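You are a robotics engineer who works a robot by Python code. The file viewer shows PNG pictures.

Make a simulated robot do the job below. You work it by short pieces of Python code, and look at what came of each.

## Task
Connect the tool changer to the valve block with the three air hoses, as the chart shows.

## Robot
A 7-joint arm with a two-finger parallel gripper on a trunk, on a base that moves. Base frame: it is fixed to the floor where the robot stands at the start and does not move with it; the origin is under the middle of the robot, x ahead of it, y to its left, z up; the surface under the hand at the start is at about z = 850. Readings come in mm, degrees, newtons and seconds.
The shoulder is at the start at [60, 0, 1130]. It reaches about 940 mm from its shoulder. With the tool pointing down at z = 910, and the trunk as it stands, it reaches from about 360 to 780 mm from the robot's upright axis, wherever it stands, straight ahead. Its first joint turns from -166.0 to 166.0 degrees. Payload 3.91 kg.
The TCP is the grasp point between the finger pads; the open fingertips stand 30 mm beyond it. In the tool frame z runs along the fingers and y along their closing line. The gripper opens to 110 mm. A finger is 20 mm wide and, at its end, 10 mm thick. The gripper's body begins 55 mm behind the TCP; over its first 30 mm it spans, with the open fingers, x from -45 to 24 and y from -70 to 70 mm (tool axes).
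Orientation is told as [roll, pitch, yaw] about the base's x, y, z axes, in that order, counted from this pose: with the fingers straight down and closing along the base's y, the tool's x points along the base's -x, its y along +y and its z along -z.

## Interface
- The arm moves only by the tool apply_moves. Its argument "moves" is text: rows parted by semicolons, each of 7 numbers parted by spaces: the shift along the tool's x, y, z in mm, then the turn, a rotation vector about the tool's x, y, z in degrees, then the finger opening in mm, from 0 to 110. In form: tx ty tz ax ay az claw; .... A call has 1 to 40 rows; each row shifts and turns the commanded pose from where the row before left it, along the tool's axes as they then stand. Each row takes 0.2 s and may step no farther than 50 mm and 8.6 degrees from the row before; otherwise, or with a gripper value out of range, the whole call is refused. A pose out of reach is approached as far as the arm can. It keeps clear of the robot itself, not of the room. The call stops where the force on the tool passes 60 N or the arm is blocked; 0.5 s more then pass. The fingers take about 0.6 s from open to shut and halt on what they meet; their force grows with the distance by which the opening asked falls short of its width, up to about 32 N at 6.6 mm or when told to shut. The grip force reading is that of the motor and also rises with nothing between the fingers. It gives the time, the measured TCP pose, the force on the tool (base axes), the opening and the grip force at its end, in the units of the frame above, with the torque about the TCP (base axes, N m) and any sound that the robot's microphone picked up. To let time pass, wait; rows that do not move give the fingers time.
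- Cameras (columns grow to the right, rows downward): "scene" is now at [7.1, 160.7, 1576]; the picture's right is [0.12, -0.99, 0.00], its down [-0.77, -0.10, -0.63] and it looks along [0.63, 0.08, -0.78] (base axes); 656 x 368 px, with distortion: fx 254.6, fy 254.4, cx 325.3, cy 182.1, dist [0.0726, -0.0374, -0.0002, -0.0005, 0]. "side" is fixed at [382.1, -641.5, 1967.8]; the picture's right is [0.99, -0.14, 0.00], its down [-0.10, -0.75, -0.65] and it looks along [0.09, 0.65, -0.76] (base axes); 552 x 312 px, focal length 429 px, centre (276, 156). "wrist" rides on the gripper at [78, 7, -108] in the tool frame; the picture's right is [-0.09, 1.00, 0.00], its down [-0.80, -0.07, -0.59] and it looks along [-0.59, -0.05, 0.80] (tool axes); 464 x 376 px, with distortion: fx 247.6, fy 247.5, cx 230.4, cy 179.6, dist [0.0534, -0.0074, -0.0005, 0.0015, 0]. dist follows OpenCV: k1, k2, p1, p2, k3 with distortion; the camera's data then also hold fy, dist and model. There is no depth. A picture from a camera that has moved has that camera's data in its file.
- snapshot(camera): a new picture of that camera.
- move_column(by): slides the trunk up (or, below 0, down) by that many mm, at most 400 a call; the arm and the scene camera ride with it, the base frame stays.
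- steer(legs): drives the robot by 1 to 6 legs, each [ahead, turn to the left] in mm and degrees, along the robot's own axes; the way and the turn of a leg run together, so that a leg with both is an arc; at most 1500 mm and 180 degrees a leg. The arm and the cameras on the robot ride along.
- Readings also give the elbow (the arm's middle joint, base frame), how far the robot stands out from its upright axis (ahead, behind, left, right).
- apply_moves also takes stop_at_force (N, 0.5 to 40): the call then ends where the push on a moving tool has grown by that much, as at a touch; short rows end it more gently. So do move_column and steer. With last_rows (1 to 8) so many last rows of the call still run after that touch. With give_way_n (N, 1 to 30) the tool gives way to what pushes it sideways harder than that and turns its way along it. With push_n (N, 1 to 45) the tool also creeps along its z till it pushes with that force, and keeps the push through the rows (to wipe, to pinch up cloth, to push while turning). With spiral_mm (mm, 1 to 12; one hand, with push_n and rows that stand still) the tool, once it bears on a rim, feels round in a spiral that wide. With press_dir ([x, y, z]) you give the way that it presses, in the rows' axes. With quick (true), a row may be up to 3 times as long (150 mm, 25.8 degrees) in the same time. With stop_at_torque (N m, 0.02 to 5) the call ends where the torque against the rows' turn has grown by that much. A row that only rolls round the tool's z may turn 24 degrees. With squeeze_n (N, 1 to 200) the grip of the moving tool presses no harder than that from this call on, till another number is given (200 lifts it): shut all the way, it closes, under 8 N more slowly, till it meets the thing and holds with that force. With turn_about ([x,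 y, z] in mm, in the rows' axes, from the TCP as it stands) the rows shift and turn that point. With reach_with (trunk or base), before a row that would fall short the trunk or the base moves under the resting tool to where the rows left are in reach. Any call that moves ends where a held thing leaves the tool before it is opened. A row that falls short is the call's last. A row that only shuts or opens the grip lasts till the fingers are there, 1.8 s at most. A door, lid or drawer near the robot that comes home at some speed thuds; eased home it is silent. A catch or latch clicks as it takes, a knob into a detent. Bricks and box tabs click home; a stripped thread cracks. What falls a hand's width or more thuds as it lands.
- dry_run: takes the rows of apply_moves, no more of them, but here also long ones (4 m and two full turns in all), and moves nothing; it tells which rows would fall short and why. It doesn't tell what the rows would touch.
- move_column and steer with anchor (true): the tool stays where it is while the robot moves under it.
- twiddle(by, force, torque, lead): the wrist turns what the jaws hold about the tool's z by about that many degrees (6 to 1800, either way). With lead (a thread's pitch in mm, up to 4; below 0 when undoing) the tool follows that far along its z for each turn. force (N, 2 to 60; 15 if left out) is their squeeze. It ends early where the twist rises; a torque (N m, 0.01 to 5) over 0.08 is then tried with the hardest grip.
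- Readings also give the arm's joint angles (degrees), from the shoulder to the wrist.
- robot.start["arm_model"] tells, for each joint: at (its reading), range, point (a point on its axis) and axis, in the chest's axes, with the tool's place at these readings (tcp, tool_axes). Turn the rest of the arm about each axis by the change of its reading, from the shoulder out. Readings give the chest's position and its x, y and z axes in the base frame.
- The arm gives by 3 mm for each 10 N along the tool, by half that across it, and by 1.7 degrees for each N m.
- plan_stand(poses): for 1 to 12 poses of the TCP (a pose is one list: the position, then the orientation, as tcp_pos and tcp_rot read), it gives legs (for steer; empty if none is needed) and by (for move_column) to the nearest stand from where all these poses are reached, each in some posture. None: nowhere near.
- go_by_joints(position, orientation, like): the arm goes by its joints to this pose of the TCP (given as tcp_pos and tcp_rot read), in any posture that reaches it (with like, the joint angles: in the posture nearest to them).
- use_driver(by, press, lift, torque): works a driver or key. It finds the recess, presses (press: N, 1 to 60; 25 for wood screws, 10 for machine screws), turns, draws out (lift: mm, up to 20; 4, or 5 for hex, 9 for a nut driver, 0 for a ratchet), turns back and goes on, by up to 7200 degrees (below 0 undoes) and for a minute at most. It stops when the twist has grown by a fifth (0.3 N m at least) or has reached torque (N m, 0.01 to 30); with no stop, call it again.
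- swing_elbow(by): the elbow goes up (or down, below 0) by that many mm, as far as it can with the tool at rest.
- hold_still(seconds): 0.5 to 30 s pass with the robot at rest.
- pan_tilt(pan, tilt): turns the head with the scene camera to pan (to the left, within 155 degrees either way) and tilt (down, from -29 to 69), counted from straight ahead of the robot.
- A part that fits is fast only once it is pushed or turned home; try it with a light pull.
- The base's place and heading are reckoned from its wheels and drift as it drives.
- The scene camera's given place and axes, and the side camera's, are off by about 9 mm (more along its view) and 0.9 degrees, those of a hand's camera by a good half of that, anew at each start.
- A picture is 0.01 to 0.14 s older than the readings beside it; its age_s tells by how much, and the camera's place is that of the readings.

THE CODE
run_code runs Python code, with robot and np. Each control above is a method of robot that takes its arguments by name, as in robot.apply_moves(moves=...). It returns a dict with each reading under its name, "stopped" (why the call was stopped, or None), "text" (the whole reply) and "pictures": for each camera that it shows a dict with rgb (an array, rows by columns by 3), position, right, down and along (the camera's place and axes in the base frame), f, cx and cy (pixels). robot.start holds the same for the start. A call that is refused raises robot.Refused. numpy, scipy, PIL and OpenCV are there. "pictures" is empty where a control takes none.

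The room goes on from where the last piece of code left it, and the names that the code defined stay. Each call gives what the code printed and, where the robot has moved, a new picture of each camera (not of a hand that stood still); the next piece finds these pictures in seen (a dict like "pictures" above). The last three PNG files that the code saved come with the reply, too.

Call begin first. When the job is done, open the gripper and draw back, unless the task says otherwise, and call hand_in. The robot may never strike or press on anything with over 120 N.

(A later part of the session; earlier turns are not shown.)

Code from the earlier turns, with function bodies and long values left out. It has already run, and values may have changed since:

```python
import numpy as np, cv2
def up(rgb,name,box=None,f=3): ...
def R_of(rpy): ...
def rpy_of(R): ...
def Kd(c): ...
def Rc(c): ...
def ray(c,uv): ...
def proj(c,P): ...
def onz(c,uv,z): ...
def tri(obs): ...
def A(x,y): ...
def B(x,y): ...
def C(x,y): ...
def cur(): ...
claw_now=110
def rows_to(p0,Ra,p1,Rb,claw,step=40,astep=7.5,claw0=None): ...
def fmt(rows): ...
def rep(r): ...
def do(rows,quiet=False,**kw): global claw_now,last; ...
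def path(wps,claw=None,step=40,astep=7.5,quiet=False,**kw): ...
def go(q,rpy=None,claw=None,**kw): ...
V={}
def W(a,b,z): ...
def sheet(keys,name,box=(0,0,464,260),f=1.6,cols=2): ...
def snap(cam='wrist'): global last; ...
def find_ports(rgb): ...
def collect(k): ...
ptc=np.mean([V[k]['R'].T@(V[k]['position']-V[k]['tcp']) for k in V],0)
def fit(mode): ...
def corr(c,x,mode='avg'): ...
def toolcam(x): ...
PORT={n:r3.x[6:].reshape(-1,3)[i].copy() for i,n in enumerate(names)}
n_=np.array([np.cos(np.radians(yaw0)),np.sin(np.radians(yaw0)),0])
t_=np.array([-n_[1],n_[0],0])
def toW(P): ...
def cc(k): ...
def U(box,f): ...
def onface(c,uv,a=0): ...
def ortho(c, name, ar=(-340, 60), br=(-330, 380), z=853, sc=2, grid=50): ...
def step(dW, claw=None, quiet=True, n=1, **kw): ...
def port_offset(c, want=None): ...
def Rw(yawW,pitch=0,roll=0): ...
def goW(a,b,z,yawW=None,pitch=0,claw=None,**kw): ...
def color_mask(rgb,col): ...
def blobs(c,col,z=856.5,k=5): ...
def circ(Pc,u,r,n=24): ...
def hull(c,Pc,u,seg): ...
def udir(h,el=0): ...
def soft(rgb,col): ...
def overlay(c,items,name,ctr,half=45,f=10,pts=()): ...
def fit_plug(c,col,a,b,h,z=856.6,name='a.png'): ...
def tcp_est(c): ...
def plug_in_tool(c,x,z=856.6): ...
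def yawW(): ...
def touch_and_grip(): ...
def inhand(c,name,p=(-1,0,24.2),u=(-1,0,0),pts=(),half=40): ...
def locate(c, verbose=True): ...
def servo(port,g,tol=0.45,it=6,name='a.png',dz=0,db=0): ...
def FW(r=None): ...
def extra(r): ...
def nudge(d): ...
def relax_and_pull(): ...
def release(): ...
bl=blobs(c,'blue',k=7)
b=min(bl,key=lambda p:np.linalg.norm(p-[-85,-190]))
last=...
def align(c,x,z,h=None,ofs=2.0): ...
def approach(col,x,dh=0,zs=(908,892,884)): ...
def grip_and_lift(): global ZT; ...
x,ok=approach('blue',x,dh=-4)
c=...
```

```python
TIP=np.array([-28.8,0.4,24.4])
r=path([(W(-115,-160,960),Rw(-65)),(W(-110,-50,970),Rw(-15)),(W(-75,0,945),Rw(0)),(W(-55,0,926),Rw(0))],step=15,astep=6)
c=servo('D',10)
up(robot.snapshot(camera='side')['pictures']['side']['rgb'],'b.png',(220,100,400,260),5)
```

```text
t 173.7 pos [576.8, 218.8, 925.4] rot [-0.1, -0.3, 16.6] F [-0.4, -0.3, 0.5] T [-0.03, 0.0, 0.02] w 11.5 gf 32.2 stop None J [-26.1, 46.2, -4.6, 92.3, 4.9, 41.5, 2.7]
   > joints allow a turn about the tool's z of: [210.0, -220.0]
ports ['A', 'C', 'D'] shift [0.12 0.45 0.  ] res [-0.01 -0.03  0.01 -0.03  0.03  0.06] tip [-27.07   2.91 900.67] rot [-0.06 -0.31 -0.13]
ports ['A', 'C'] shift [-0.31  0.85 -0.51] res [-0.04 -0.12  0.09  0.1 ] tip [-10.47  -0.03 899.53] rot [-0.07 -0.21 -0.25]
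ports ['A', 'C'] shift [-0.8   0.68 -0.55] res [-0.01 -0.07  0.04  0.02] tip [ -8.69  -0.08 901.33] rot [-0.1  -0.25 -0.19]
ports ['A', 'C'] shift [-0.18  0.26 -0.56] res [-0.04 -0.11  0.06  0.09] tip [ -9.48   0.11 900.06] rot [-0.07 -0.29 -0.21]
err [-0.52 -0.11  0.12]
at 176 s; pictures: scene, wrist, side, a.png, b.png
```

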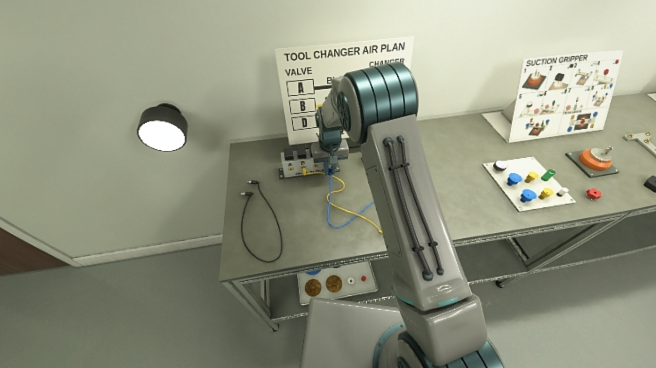

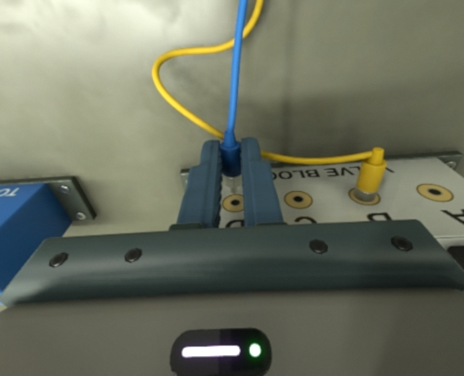

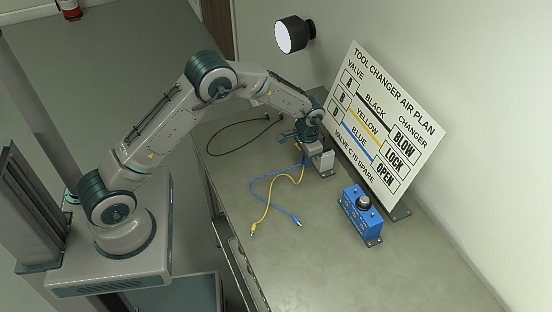

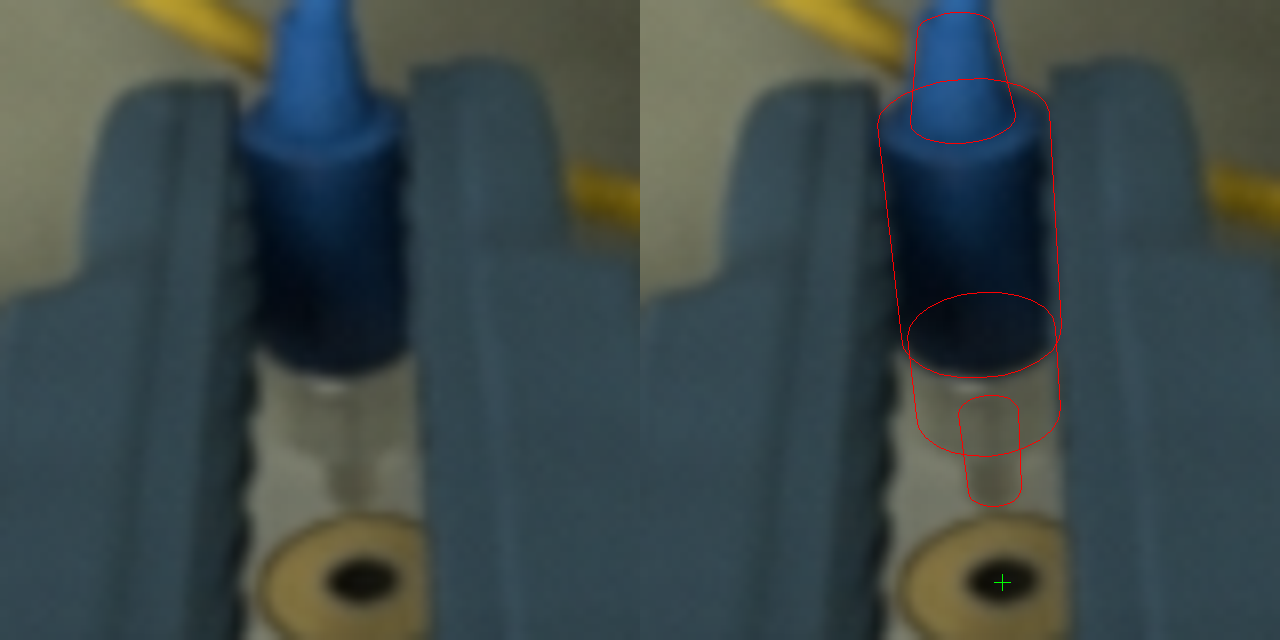

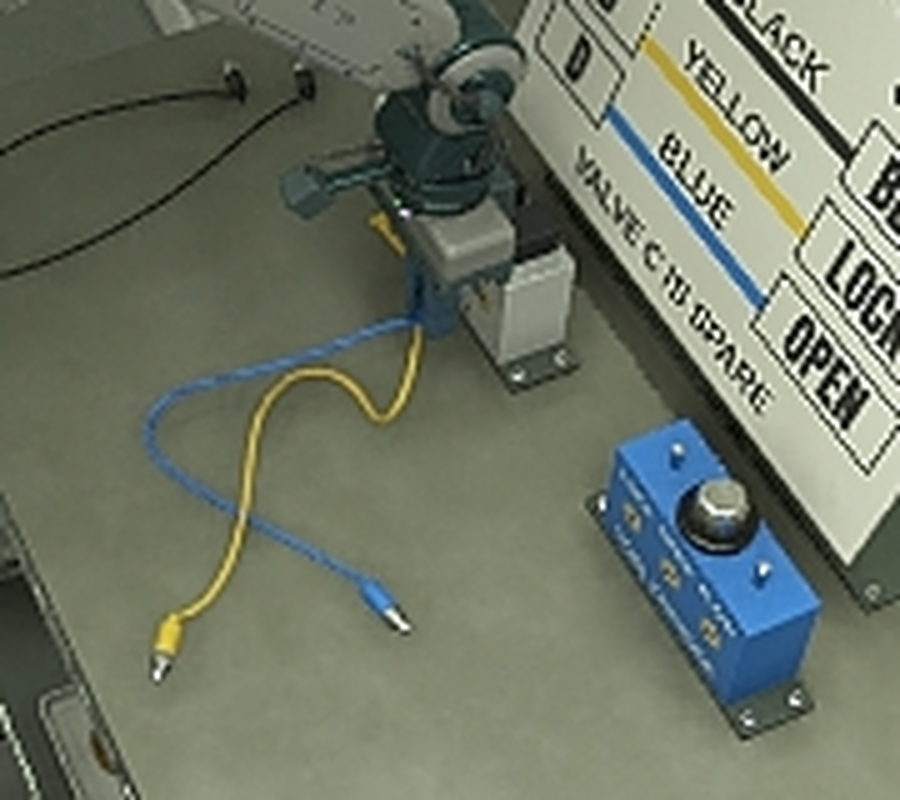

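```python
def insert(port):
    c=servo(port,3,name='a.png')
    r=step((10,0,0),n=10,quiet=True,stop_at_force=6)
    c=snap();tip,c3,Rt=locate(c)
    if tip[0]<2: 
        inhand(c,'b.png',p=TIP+[27,0,0],pts=[proj(c3,PORT[port])[0]]);print('NOT IN');return False
    snapd=False;after=0
    for i in range(20):
        tip,F,c=nudge((1,0,0))
        if any('snap' in l for l in extra(last)): snapd=True
        if snapd: after+=1
        if F[0]<-20 or abs(F[1])>10 or abs(F[2])>10 or (after>=3 and F[0]<-14): break
    tip,c3,Rt=locate(c);inhand(c,'b.png',p=TIP+[27,0,0],pts=[proj(c3,PORT[port])[0]])
    print('snap heard',snapd)
    return snapd
if insert('D'): relax_and_pull()
```

```text
ports ['A', 'C'] shift [-0.18  0.27 -0.57] res [-0.04 -0.11  0.06  0.09] tip [ -9.47   0.12 900.06] rot [-0.07 -0.29 -0.21]
ports ['A', 'C'] shift [-0.79  0.1  -0.94] res [-0.02 -0.03  0.03 -0.03] tip [ -2.32  -0.26 900.64] rot [-0.12 -0.26 -0.18]
ports ['A', 'C'] shift [ 0.22  0.09 -1.12] res [-0.1  -0.1   0.11  0.08] tip [ -4.47  -0.8  900.26] rot [-0.11 -0.29 -0.21]
ports ['A', 'C'] shift [0.73 0.12 0.62] res [0.   0.02 0.01 0.03] tip [ -1.52   1.45 899.4 ] rot [-0.07 -0.2  -0.13]
ports ['A', 'C'] shift [0.34 0.52 0.15] res [-0.02 -0.08  0.06  0.11] tip [ -3.9   -0.29 900.32] rot [-0.03 -0.28 -0.2 ]
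err [ 0.9   0.29 -0.14]
ports ['A', 'C'] shift [-0.04  0.79 -0.64] res [-0.06 -0.08  0.11  0.06] tip [  3.31  -0.04 899.99] rot [ 0.09  0.35 -0.01]
tip [  4.48   0.12 899.8 ] F [-6.93  1.08 -0.21] T [-0.03, 0.17, 0.02] w 11.5 []
tip [  4.8    0.06 899.82] F [-7.57  1.08 -2.28] T [-0.06, 0.24, 0.03] w 11.5 []
tip [  5.21   0.08 899.78] F [-9.29  1.38 -2.49] T [-0.02, 0.27, 0.06] w 11.5 []
tip [  5.82  -0.02 900.17] F [-12.05   0.88   2.06] T [-0.06, 0.28, 0.06] w 11.5 []
tip [  5.82  -0.01 900.19] F [-11.87   1.01   1.74] T [-0.04, 0.24, 0.01] w 11.5 []
tip [  8.22  -0.02 899.95] F [-8.94  1.03  1.36] T [-0.02, 0.18, 0.04] w 11.5 []
tip [  9.06  -0.08 900.06] F [-8.93  1.19  1.41] T [0.0, 0.21, 0.02] w 11.5 ['heard: snap']
tip [  9.63  -0.06 900.06] F [-10.85   1.    -0.76] T [-0.07, 0.27, 0.03] w 11.5 []
tip [  9.76  -0.02 899.9 ] F [-13.85   1.05  -0.39] T [-0.12, 0.29, 0.0] w 11.5 []
tip [  9.66  -0.05 899.98] F [-16.94   0.25  -0.01] T [-0.13, 0.36, 0.0] w 11.5 []
ports ['A', 'C'] shift [-0.46  0.79 -0.85] res [-0.05  0.02  0.09 -0.06] tip [  9.66  -0.05 899.98] rot [ 0.03  0.99 -0.05]
snap heard True
tip [  9.62  -0.08 900.12] F [-9.24  0.77  0.94] T [-0.02, 0.16, 0.02] w 11.5 []
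tip [  9.61  -0.11 900.16] F [-6.36  0.59 -0.61] T [-0.01, 0.14, -0.03] w 11.5 []
tip [  9.73  -0.04 899.99] F [-3.99  1.87 -0.83] T [0.01, 0.1, 0.0] w 11.5 []
tip [  9.67  -0.03 900.1 ] F [-0.63  2.05 -2.06] T [0.03, 0.09, 0.01] w 11.5 []
tip [  9.75   0.   899.84] F [ 1.72  1.47 -2.31] T [0.04, -0.01, 0.0] w 11.5 []
tip [  9.8    0.04 899.79] F [ 2.49  0.5  -2.37] T [0.04, 0.01, 0.03] w 11.5 []
tip [  9.68  -0.01 900.11] F [ 7.05  0.07 -4.54] T [0.0, -0.07, 0.02] w 11.5 []
at 197 s; pictures: scene, wrist, side, a.png, b.png
```

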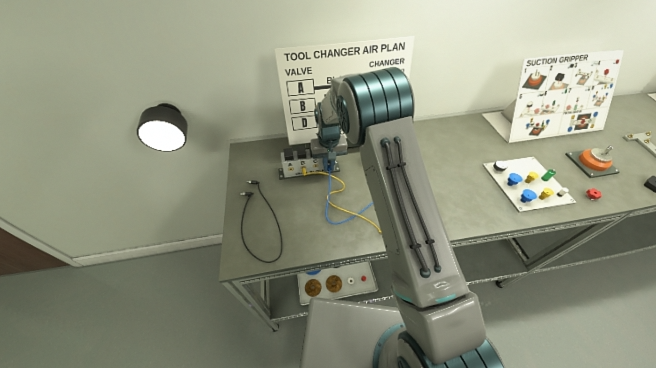

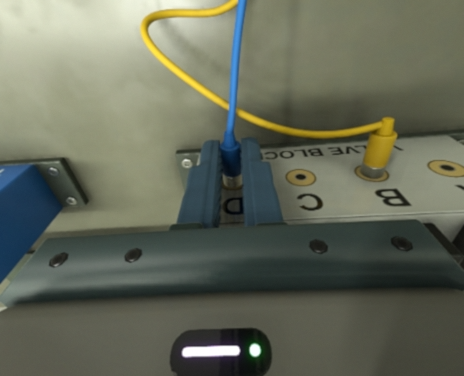

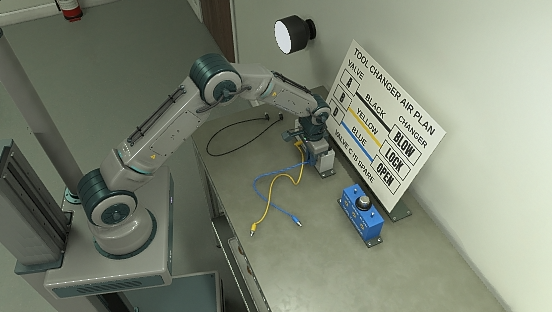

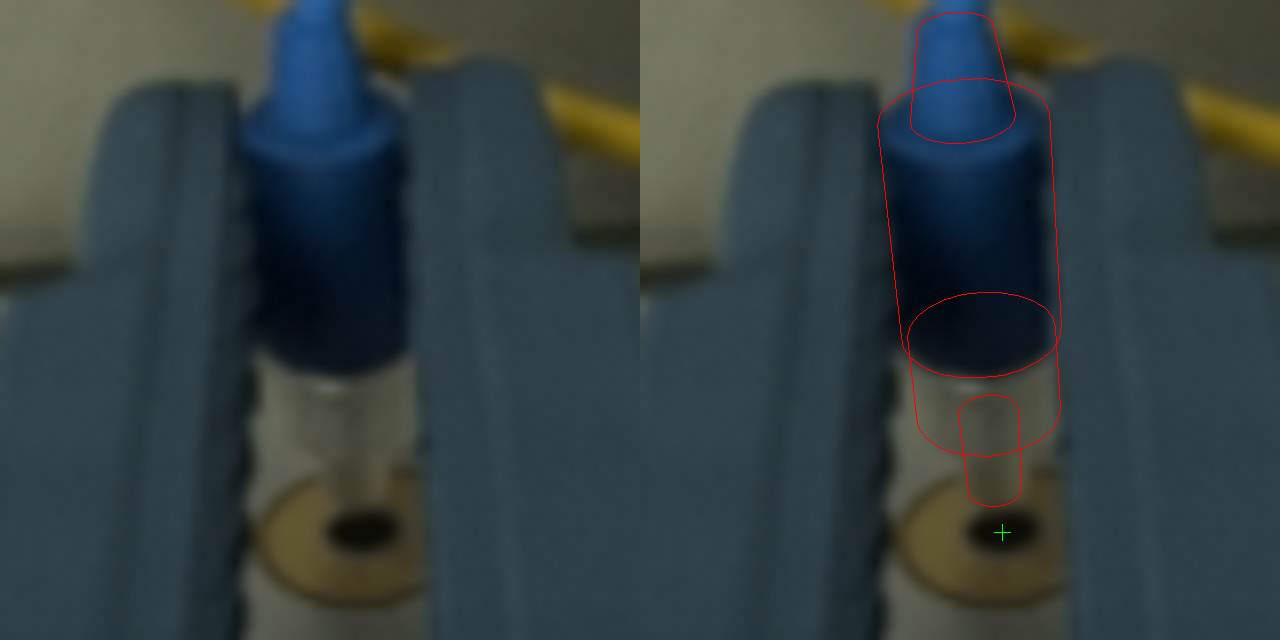

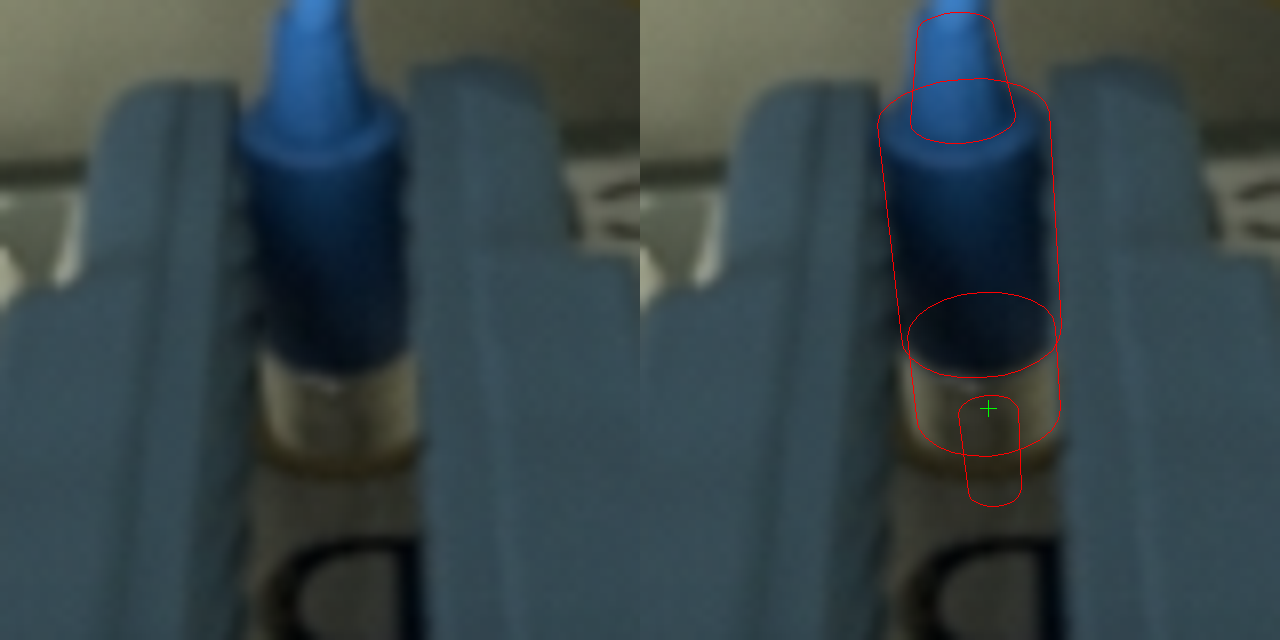

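```python
def relax_and_pull():
    tip,F,c=nudge((-3,0,0))
    for i in range(12):
        tip,F,c=nudge((-1,0,0))
        if F[0]>1.8 or tip[0]<8: break
    return tip,F
nudge((1,0,-0.5))
c=release();inhand(c,'b.png',p=TIP+[27,0,0])
go(W(-160,-80,1100),Rw(0,18),claw=110)
V['m']=snap();ortho(cc('m'),'a.png')
```

```text
tip [  9.67   0.01 900.11] F [ 3.29 -0.34 -0.46] T [0.0, -0.06, 0.0] w 11.5 []
tip [  9.59  -0.05 900.11] F [-0.61  1.88 -1.88] T [0.04, 0.08, 0.06] w 11.5 []
t 200.9 pos [610.8, 225.2, 949.8] rot [0.1, 0.2, 16.8] F [0.1, -0.2, 0.2] T [0.0, 0.0, -0.01] w 26.7 gf 0.1 stop None J [-24.9, 47.8, -4.4, 83.4, 4.4, 49.1, 2.3]
   > joints allow a turn about the tool's z of: [200.0, -210.0]
t 203.6 pos [502.8, 109.0, 1099.5] rot [-0.1, 17.6, 16.8] F [0.4, -0.2, -0.2] T [0.02, 0.0, 0.01] w 110.1 gf 0.1 stop None J [-18.9, 26.6, -6.1, 96.5, 1.6, 74.6, -4.5]
   > joints allow a turn about the tool's z of: [230.0, -220.0]
at 204 s; pictures: scene, wrist, side, b.png, a.png
```

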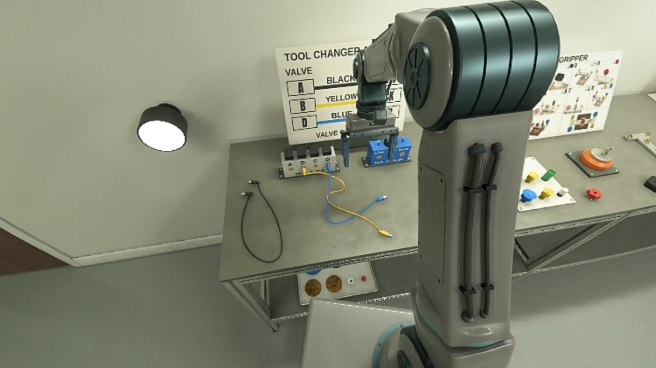

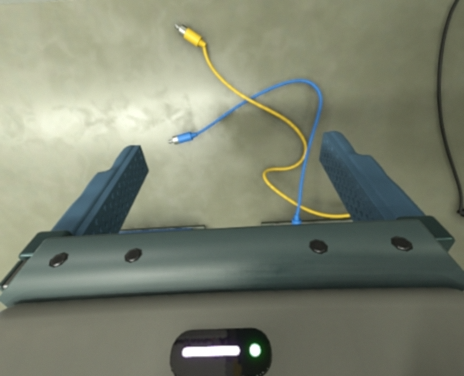

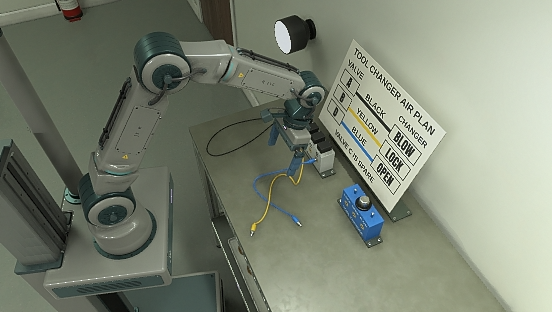

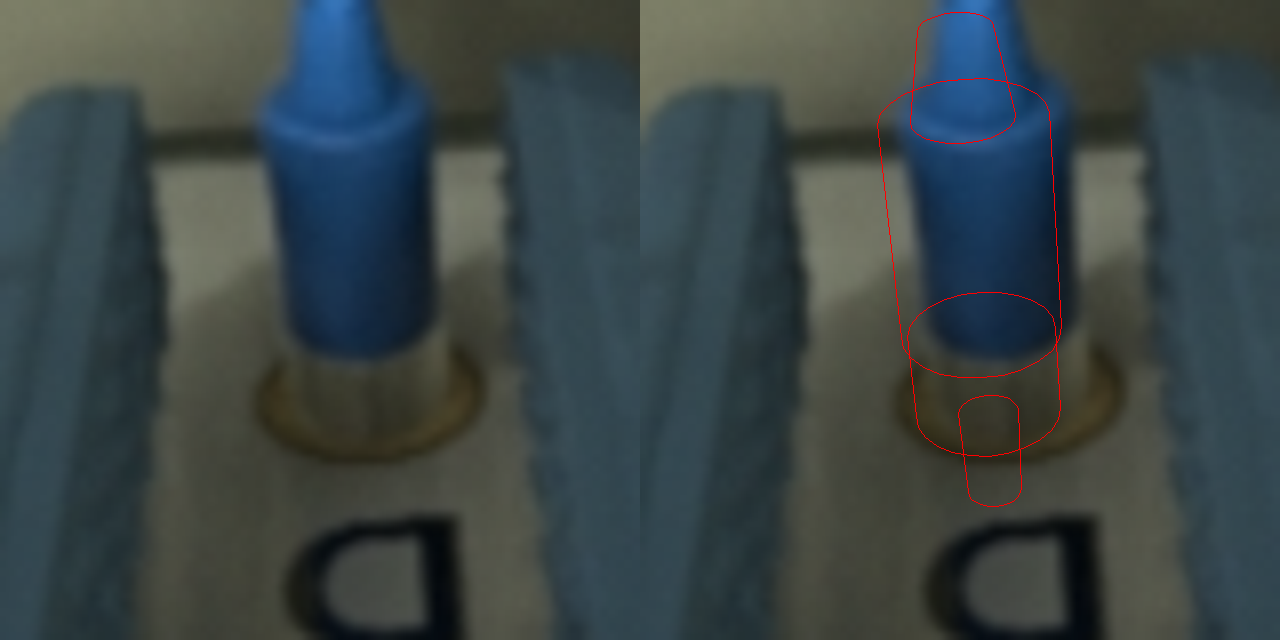

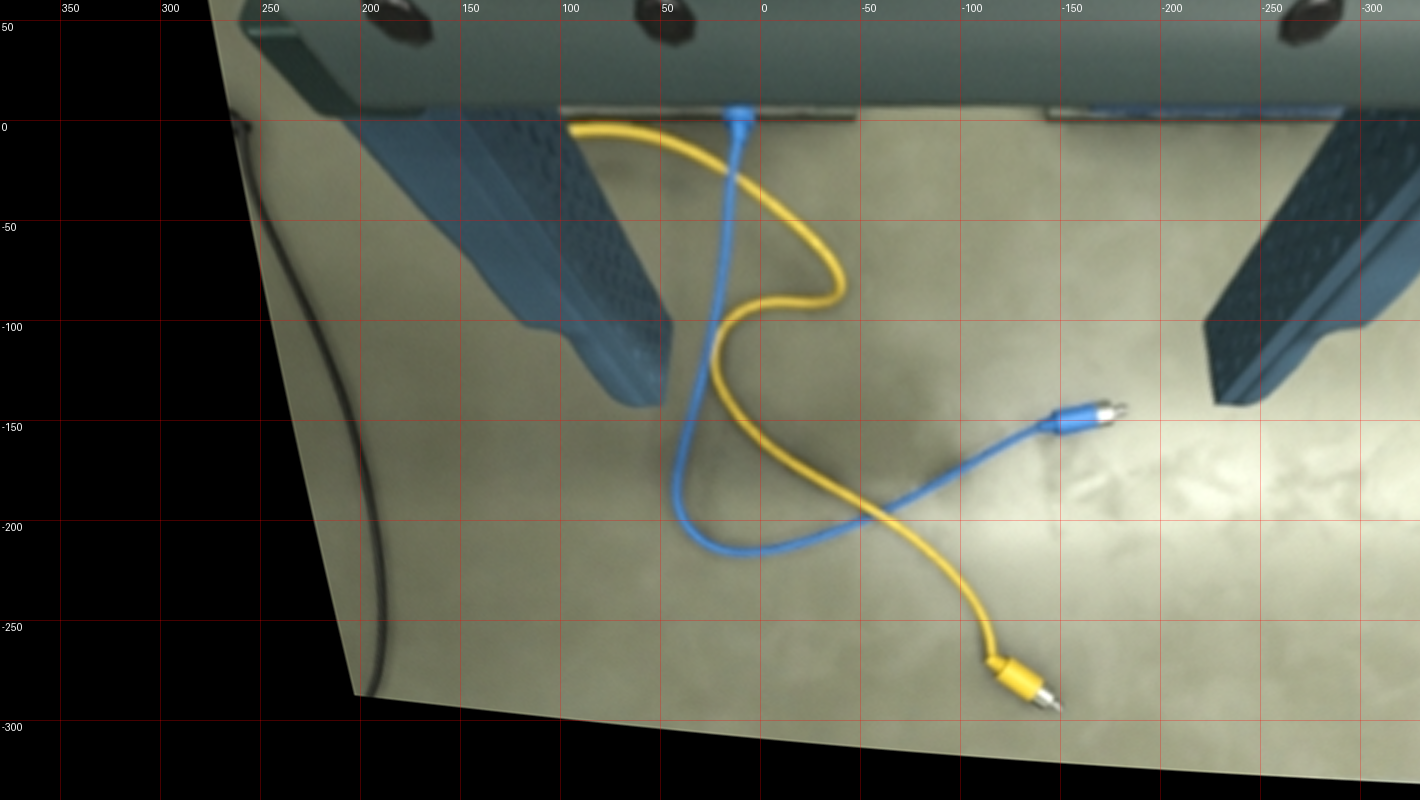

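```python
x=fit_plug(V['m'],'yellow',-278,-128,-124,name=None)
go(W(x[0],x[1],980),Rw(-50),claw=30)
goW(x[0],x[1],925,x[2],claw=30)
x,ok=approach('yellow',x)
print(ok)
if ok: c=grip_and_lift()
```

```text
plug [-277.65 -127.65 -126.32] score 211
t 205.8 pos [400.1, 30.6, 980.0] rot [-0.2, 0.2, -33.3] F [0.2, 0.1, 0.7] T [0.0, -0.02, -0.02] w 30.0 gf 0.0 stop None J [-21.4, 18.4, -18.1, 135.7, 12.1, 27.6, 26.7]
   > joints allow a turn about the tool's z of: [200.0, -270.0]
t 208.3 pos [402.8, 32.9, 927.0] rot [-0.1, 0.0, -109.4] F [-0.2, 0.9, -0.2] T [-0.01, 0.0, -0.02] w 30.0 gf 0.0 stop None J [-30.8, 29.3, -28.7, 135.9, 38.3, 22.4, 78.5]
   > joints allow a turn about the tool's z of: [120.0, -350.0]
  W [-276.71 -125.41  927.  ]
plug [-276.3  -128.33 -125.48] score 534
   move [  0.48  -1.49 -19.  ] yaw -126.2 -> -125.5
plug [-277.65 -128.01 -126.05] score 627
   move [ -0.18  -0.56 -16.21] yaw -125.5 -> -126.1
plug [-276.37 -128.79 -126.52] score 732
   move [ 1.16  0.69 -6.83] yaw -126.1 -> -126.5
plug [-276.26 -127.93 -125.81] score 765
in tool [-0.93 -1.19 28.3 ]
True
t 213.7 pos [405.3, 31.1, 880.1] rot [-0.3, -0.1, -109.7] F [-0.2, -0.4, 0.3] T [-0.01, 0.0, -0.01] w 30.0 gf 0.1 stop stopped in row 8: the force on the tool changed by as much as was asked; the commanded pose now lies on the row's line, as far along as the tool got J [-21.9, 36.0, -18.7, 135.1, 45.9, 15.1, 71.5]
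   > joints allow a turn about the tool's z of: [130.0, -360.0]
   > stopped in row 8: the force on the tool changed by as much as was asked; the commanded pose now lies on the row's line, as far along as the tool got
z [-274.41 -126.85  881.39]
t 216.4 pos [403.8, 32.6, 881.2] rot [-0.3, -0.2, -109.7] F [-0.3, 0.8, 1.0] T [-0.01, -0.01, 0.01] w 11.4 gf 32.4 stop None J [-22.4, 35.9, -19.0, 135.0, 45.7, 15.4, 71.8]
   > mean force: [-0.38, -0.01, 0.08]
   > joints allow a turn about the tool's z of: [130.0, -360.0]
t 217.5 pos [404.9, 31.1, 910.4] rot [-0.3, -0.2, -109.7] F [-0.1, -0.4, -0.6] T [0.0, 0.02, 0.0] w 11.4 gf 32.2 stop None J [-28.0, 31.9, -25.7, 135.5, 41.2, 20.2, 76.1]
   > joints allow a turn about the tool's z of: [120.0, -350.0]
at 217 s; pictures: scene, wrist, side, a.png, b.png
```

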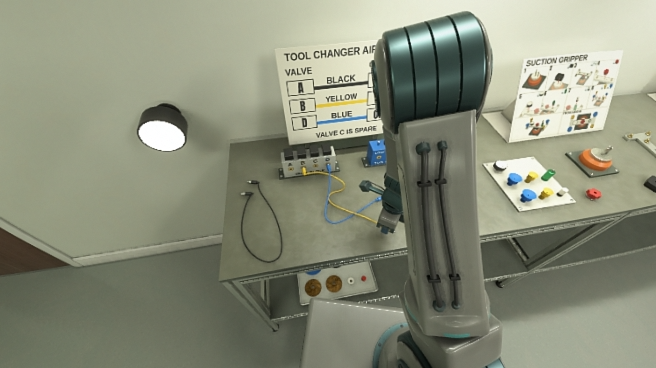

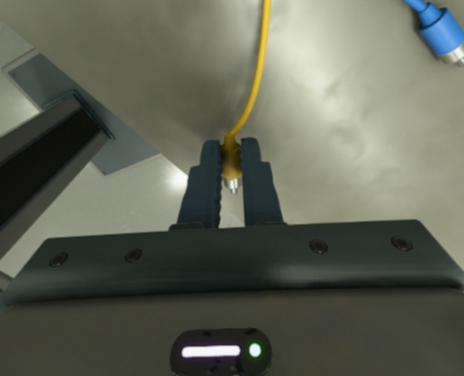

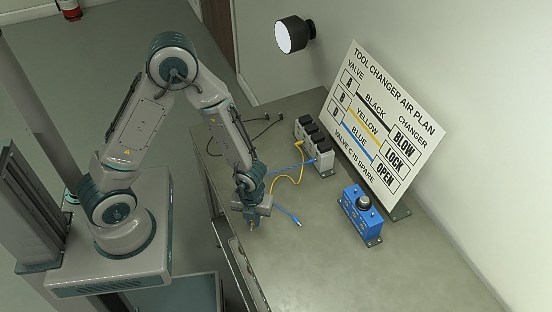

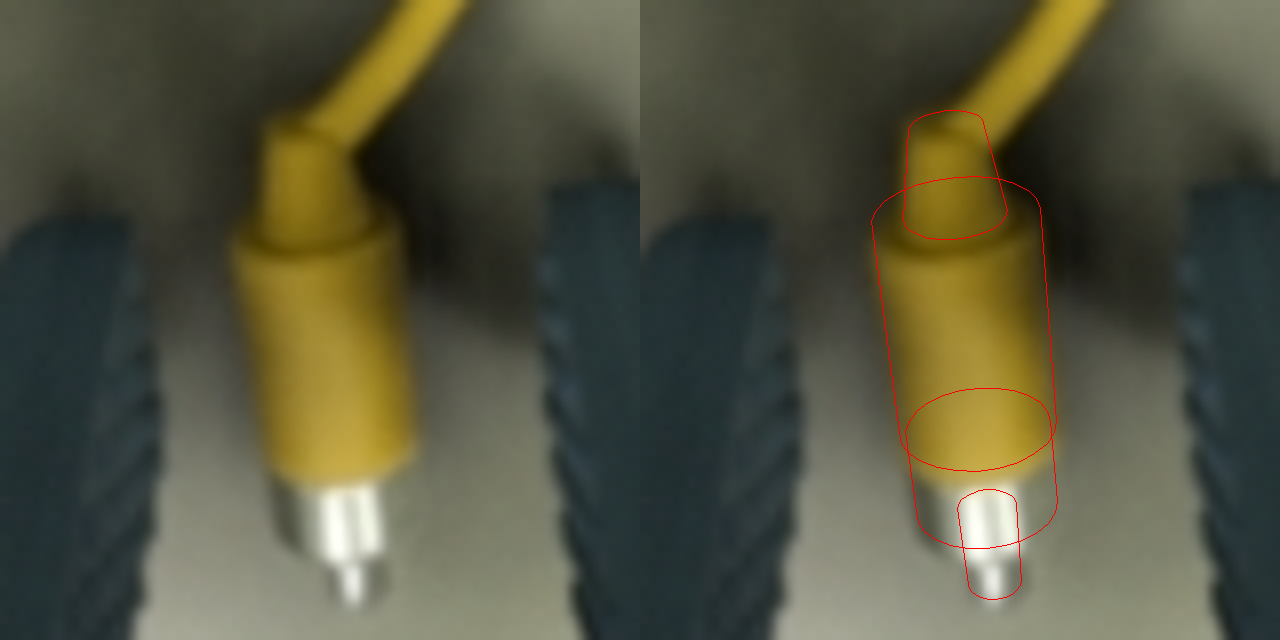

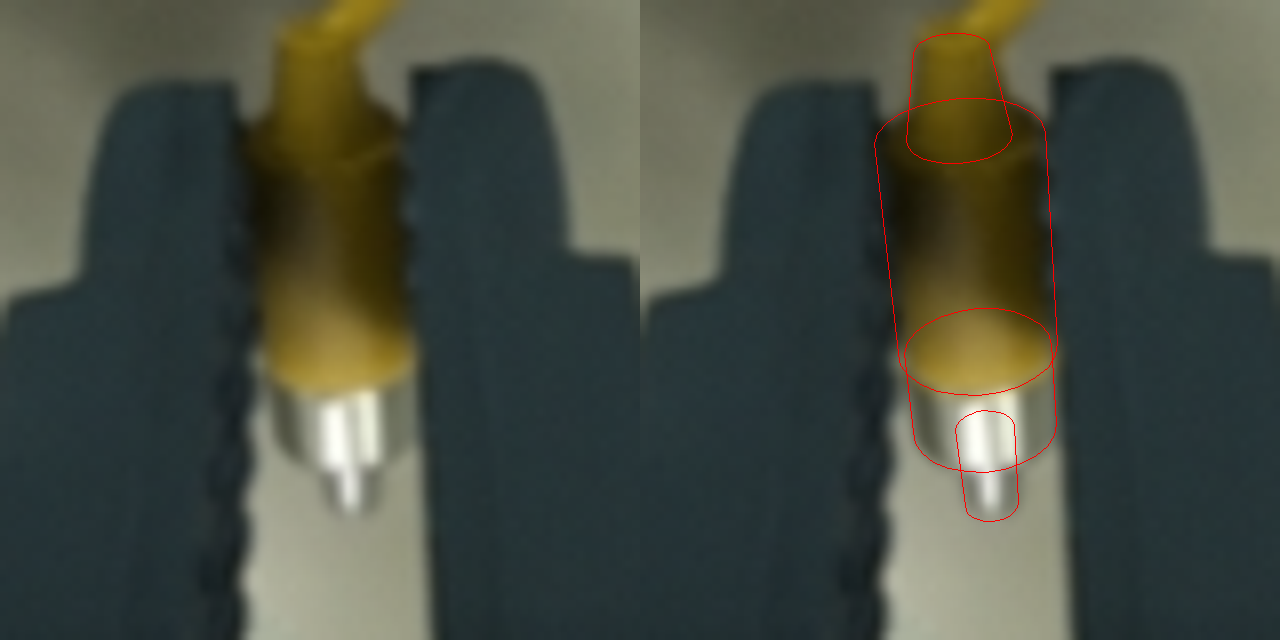

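```python
TIP=np.array([-30.0,0.2,24.5])
r=path([(W(-255,-130,965),Rw(-115)),(W(-160,-175,975),Rw(-50)),(W(-85,-190,950),Rw(0)),(W(-56,-190,926),Rw(0))],step=15,astep=6)
c=servo('LOCK',10,tol=0.7)
up(robot.snapshot(camera='side')['pictures']['side']['rgb'],'b.png',(220,100,400,260),5)
```

```text
t 223.3 pos [632.3, 35.2, 925.9] rot [-0.1, -0.2, 16.8] F [0.1, 0.3, -0.2] T [-0.03, 0.01, 0.01] w 11.4 gf 31.5 stop None J [-5.3, 47.3, -2.6, 89.3, 2.7, 43.1, -15.2]
   > joints allow a turn about the tool's z of: [230.0, -200.0]
ports ['LOCK', 'BLOW'] shift [0.28 0.52 0.42] res [ 0.05  0.   -0.01  0.03] tip [ -25.91 -188.71  902.11] rot [-0.13 -0.2   0.06]
ports ['BLOW'] shift [-0.86 -0.16 -0.64] res [-0.01 -0.06] tip [  -9.6  -191.19  900.63] rot [-0.12 -0.27  0.01]
ports ['BLOW'] shift [-0.33  0.38 -0.56] res [ 0.02 -0.03] tip [ -10.75 -189.57  899.97] rot [-0.13 -0.25  0.05]
err [ 0.42 -0.38  0.15]
at 225 s; pictures: scene, wrist, side, a.png, b.png
```

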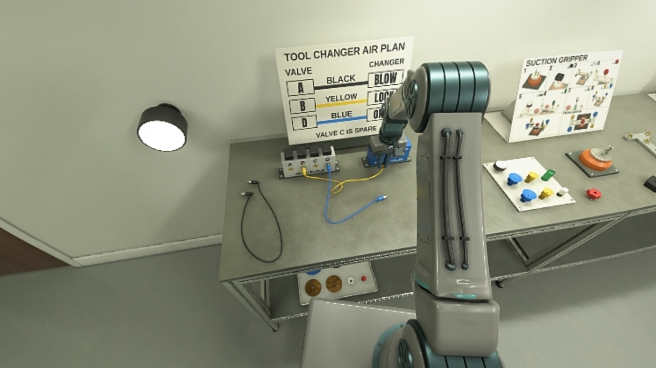

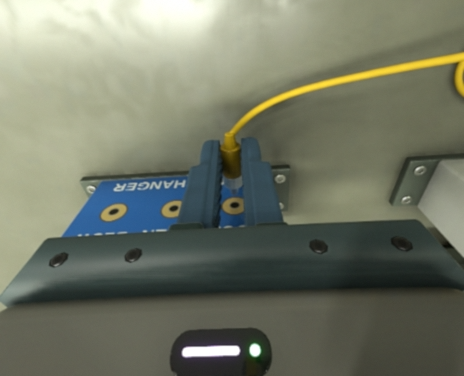

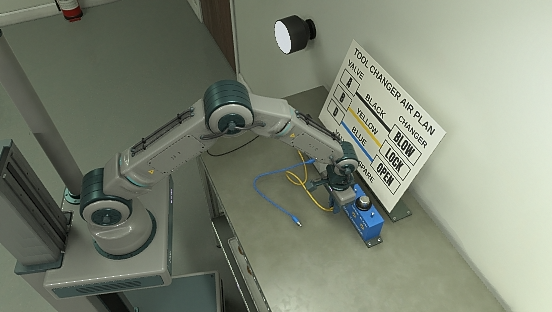

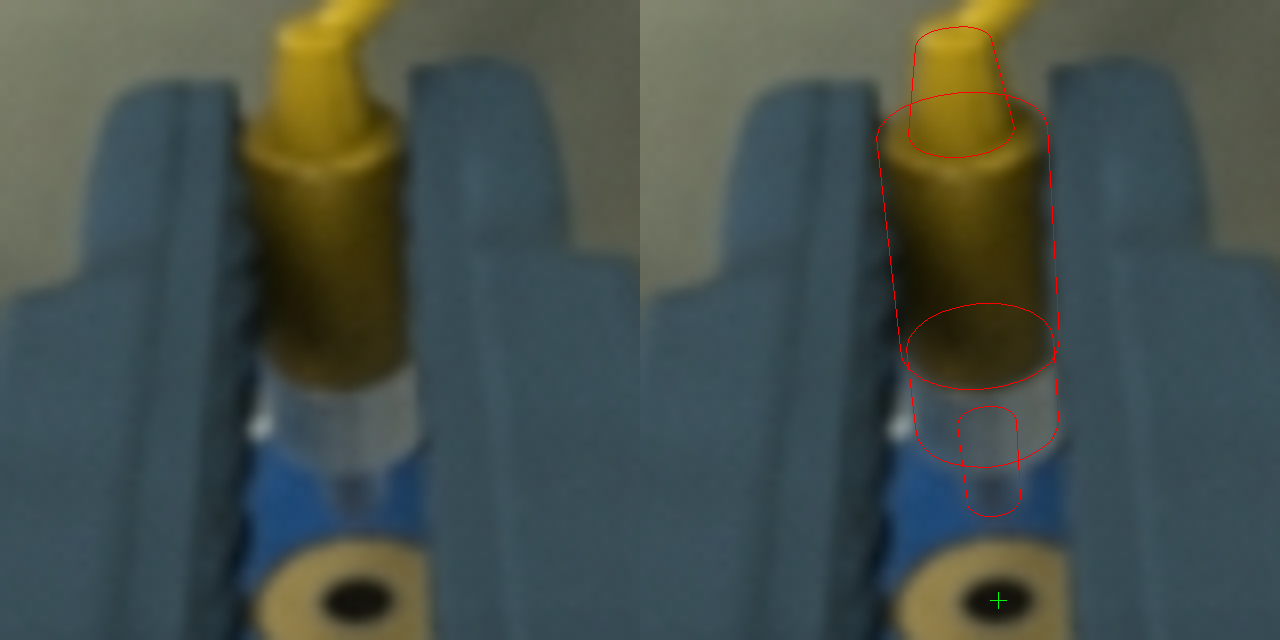

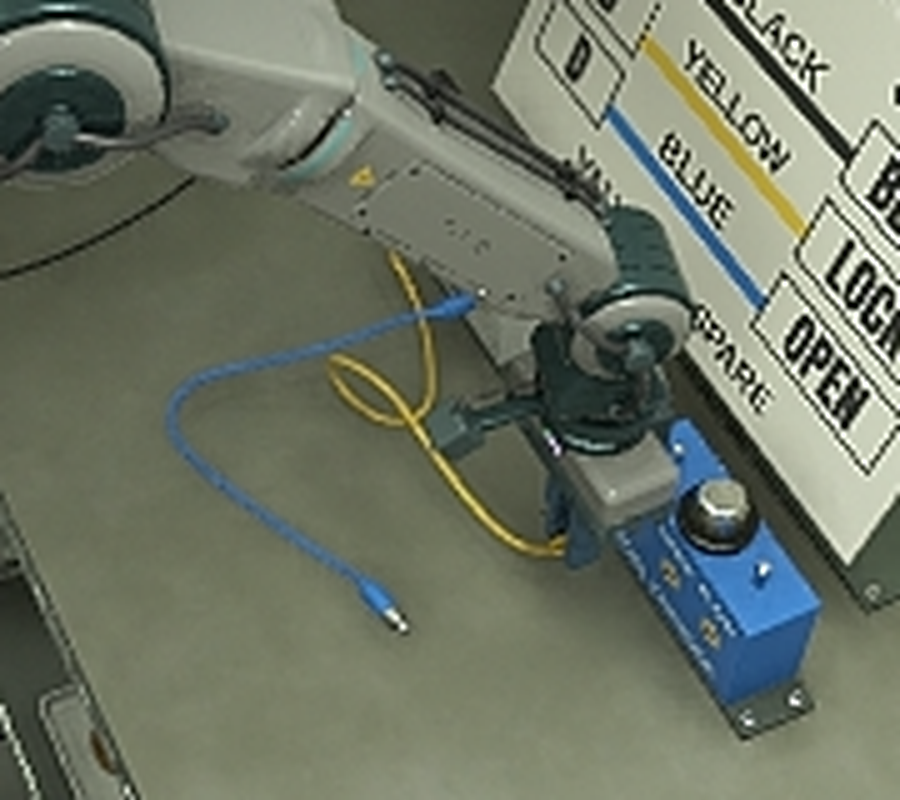

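```python
def sideshot(name,box=(220,100,400,260),f=5): up(robot.snapshot(camera='side')['pictures']['side']['rgb'],name,box,f)
r=path([(W(-100,-200,950),Rw(-20)),(W(-200,-210,960),Rw(-70))],step=12,astep=6)
sideshot('a.png')
r=path([(W(-235,-265,950),Rw(-90))],step=6,astep=4,stop_at_force=3)
sideshot('b.png')
```

```text
t 228.2 pos [502.7, -26.1, 962.2] rot [0.0, 0.1, -53.5] F [0.4, 0.7, -0.5] T [-0.01, 0.0, 0.04] w 11.4 gf 31.9 stop None J [-13.2, 31.2, -20.2, 117.6, 18.8, 34.2, 33.4]
   > joints allow a turn about the tool's z of: [180.0, -280.0]
t 231.2 pos [480.5, -87.6, 947.9] rot [0.0, 0.0, -73.2] F [-0.5, -0.1, -0.5] T [0.0, -0.02, -0.02] w 11.4 gf 31.9 stop None J [-8.2, 32.6, -24.0, 120.1, 24.4, 32.0, 39.7]
   > joints allow a turn about the tool's z of: [170.0, -290.0]
at 231 s; pictures: scene, wrist, side, a.png, b.png
```

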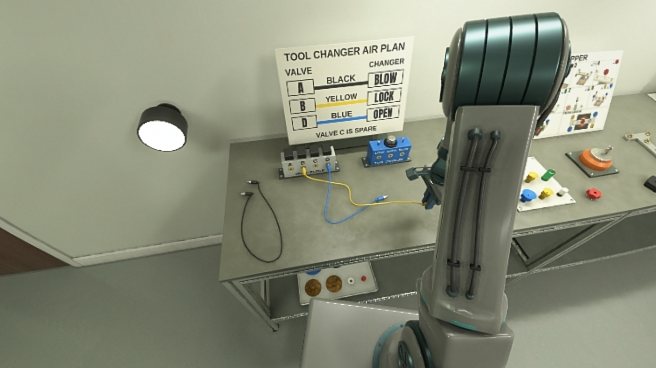

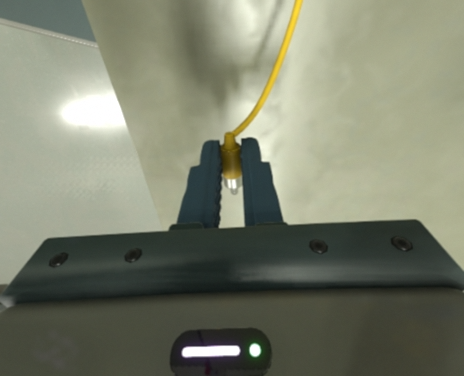

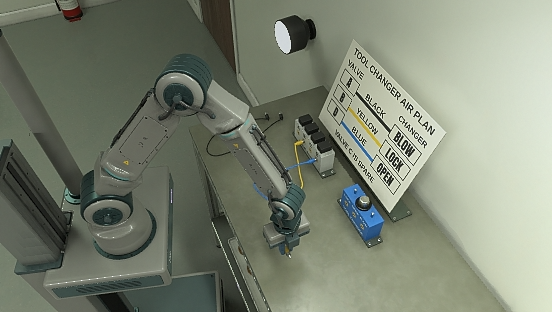

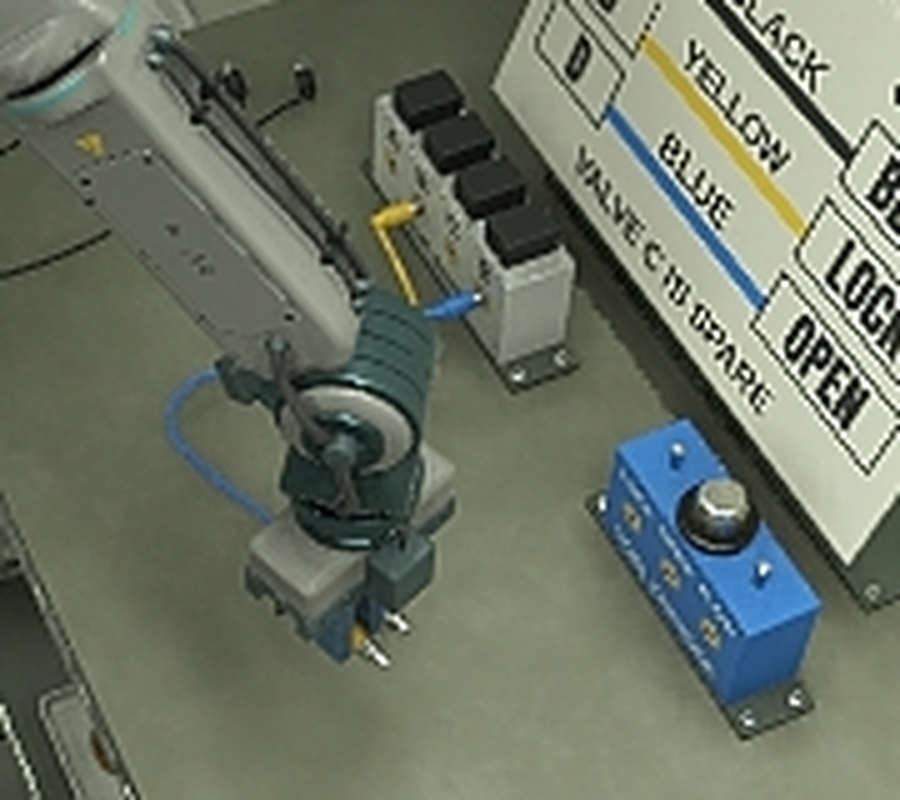

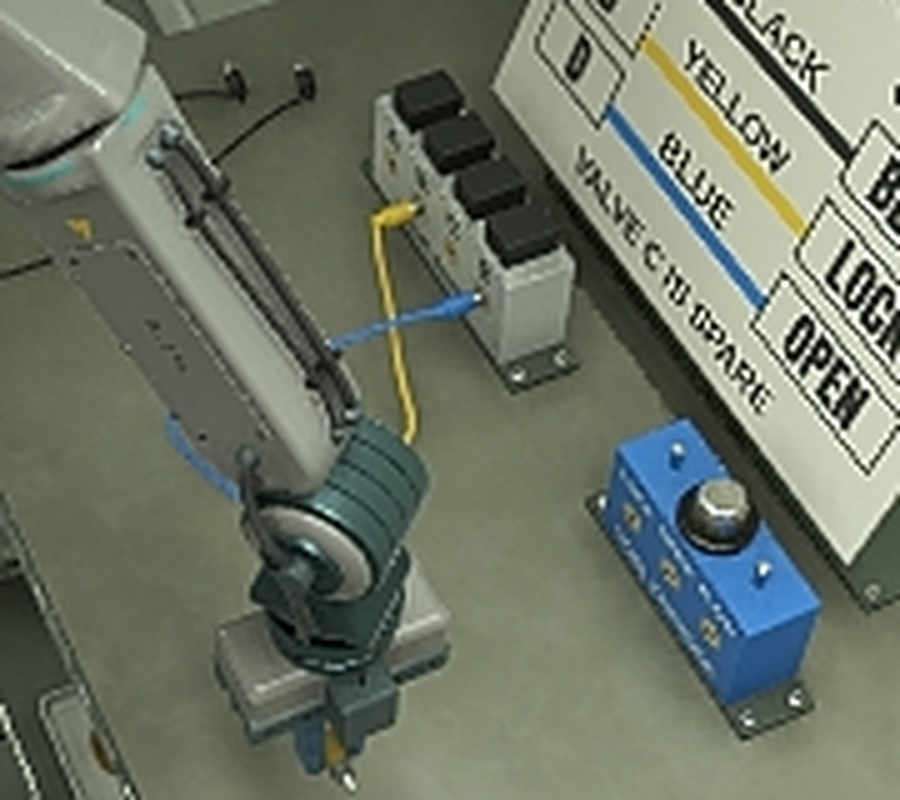

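```python
r=path([(W(-190,-300,975),Rw(-70)),(W(-120,-325,970),Rw(-35)),(W(-90,-260,930),Rw(-5)),(W(-65,-190,926),Rw(0))],step=10,astep=5)
up(robot.snapshot(camera='scene')['pictures']['scene']['rgb'],'a.png',(260,130,440,260),6)
sideshot('b.png')
```

```text
t 238.2 pos [623.7, 31.2, 926.5] rot [0.0, 0.3, 16.8] F [-0.2, 0.1, -0.3] T [0.04, 0.01, -0.01] w 11.4 gf 31.9 stop None J [-5.6, 46.6, -3.4, 91.1, 3.6, 42.6, -16.2]
   > joints allow a turn about the tool's z of: [230.0, -200.0]
at 238 s; pictures: scene, wrist, side, a.png, b.png
```

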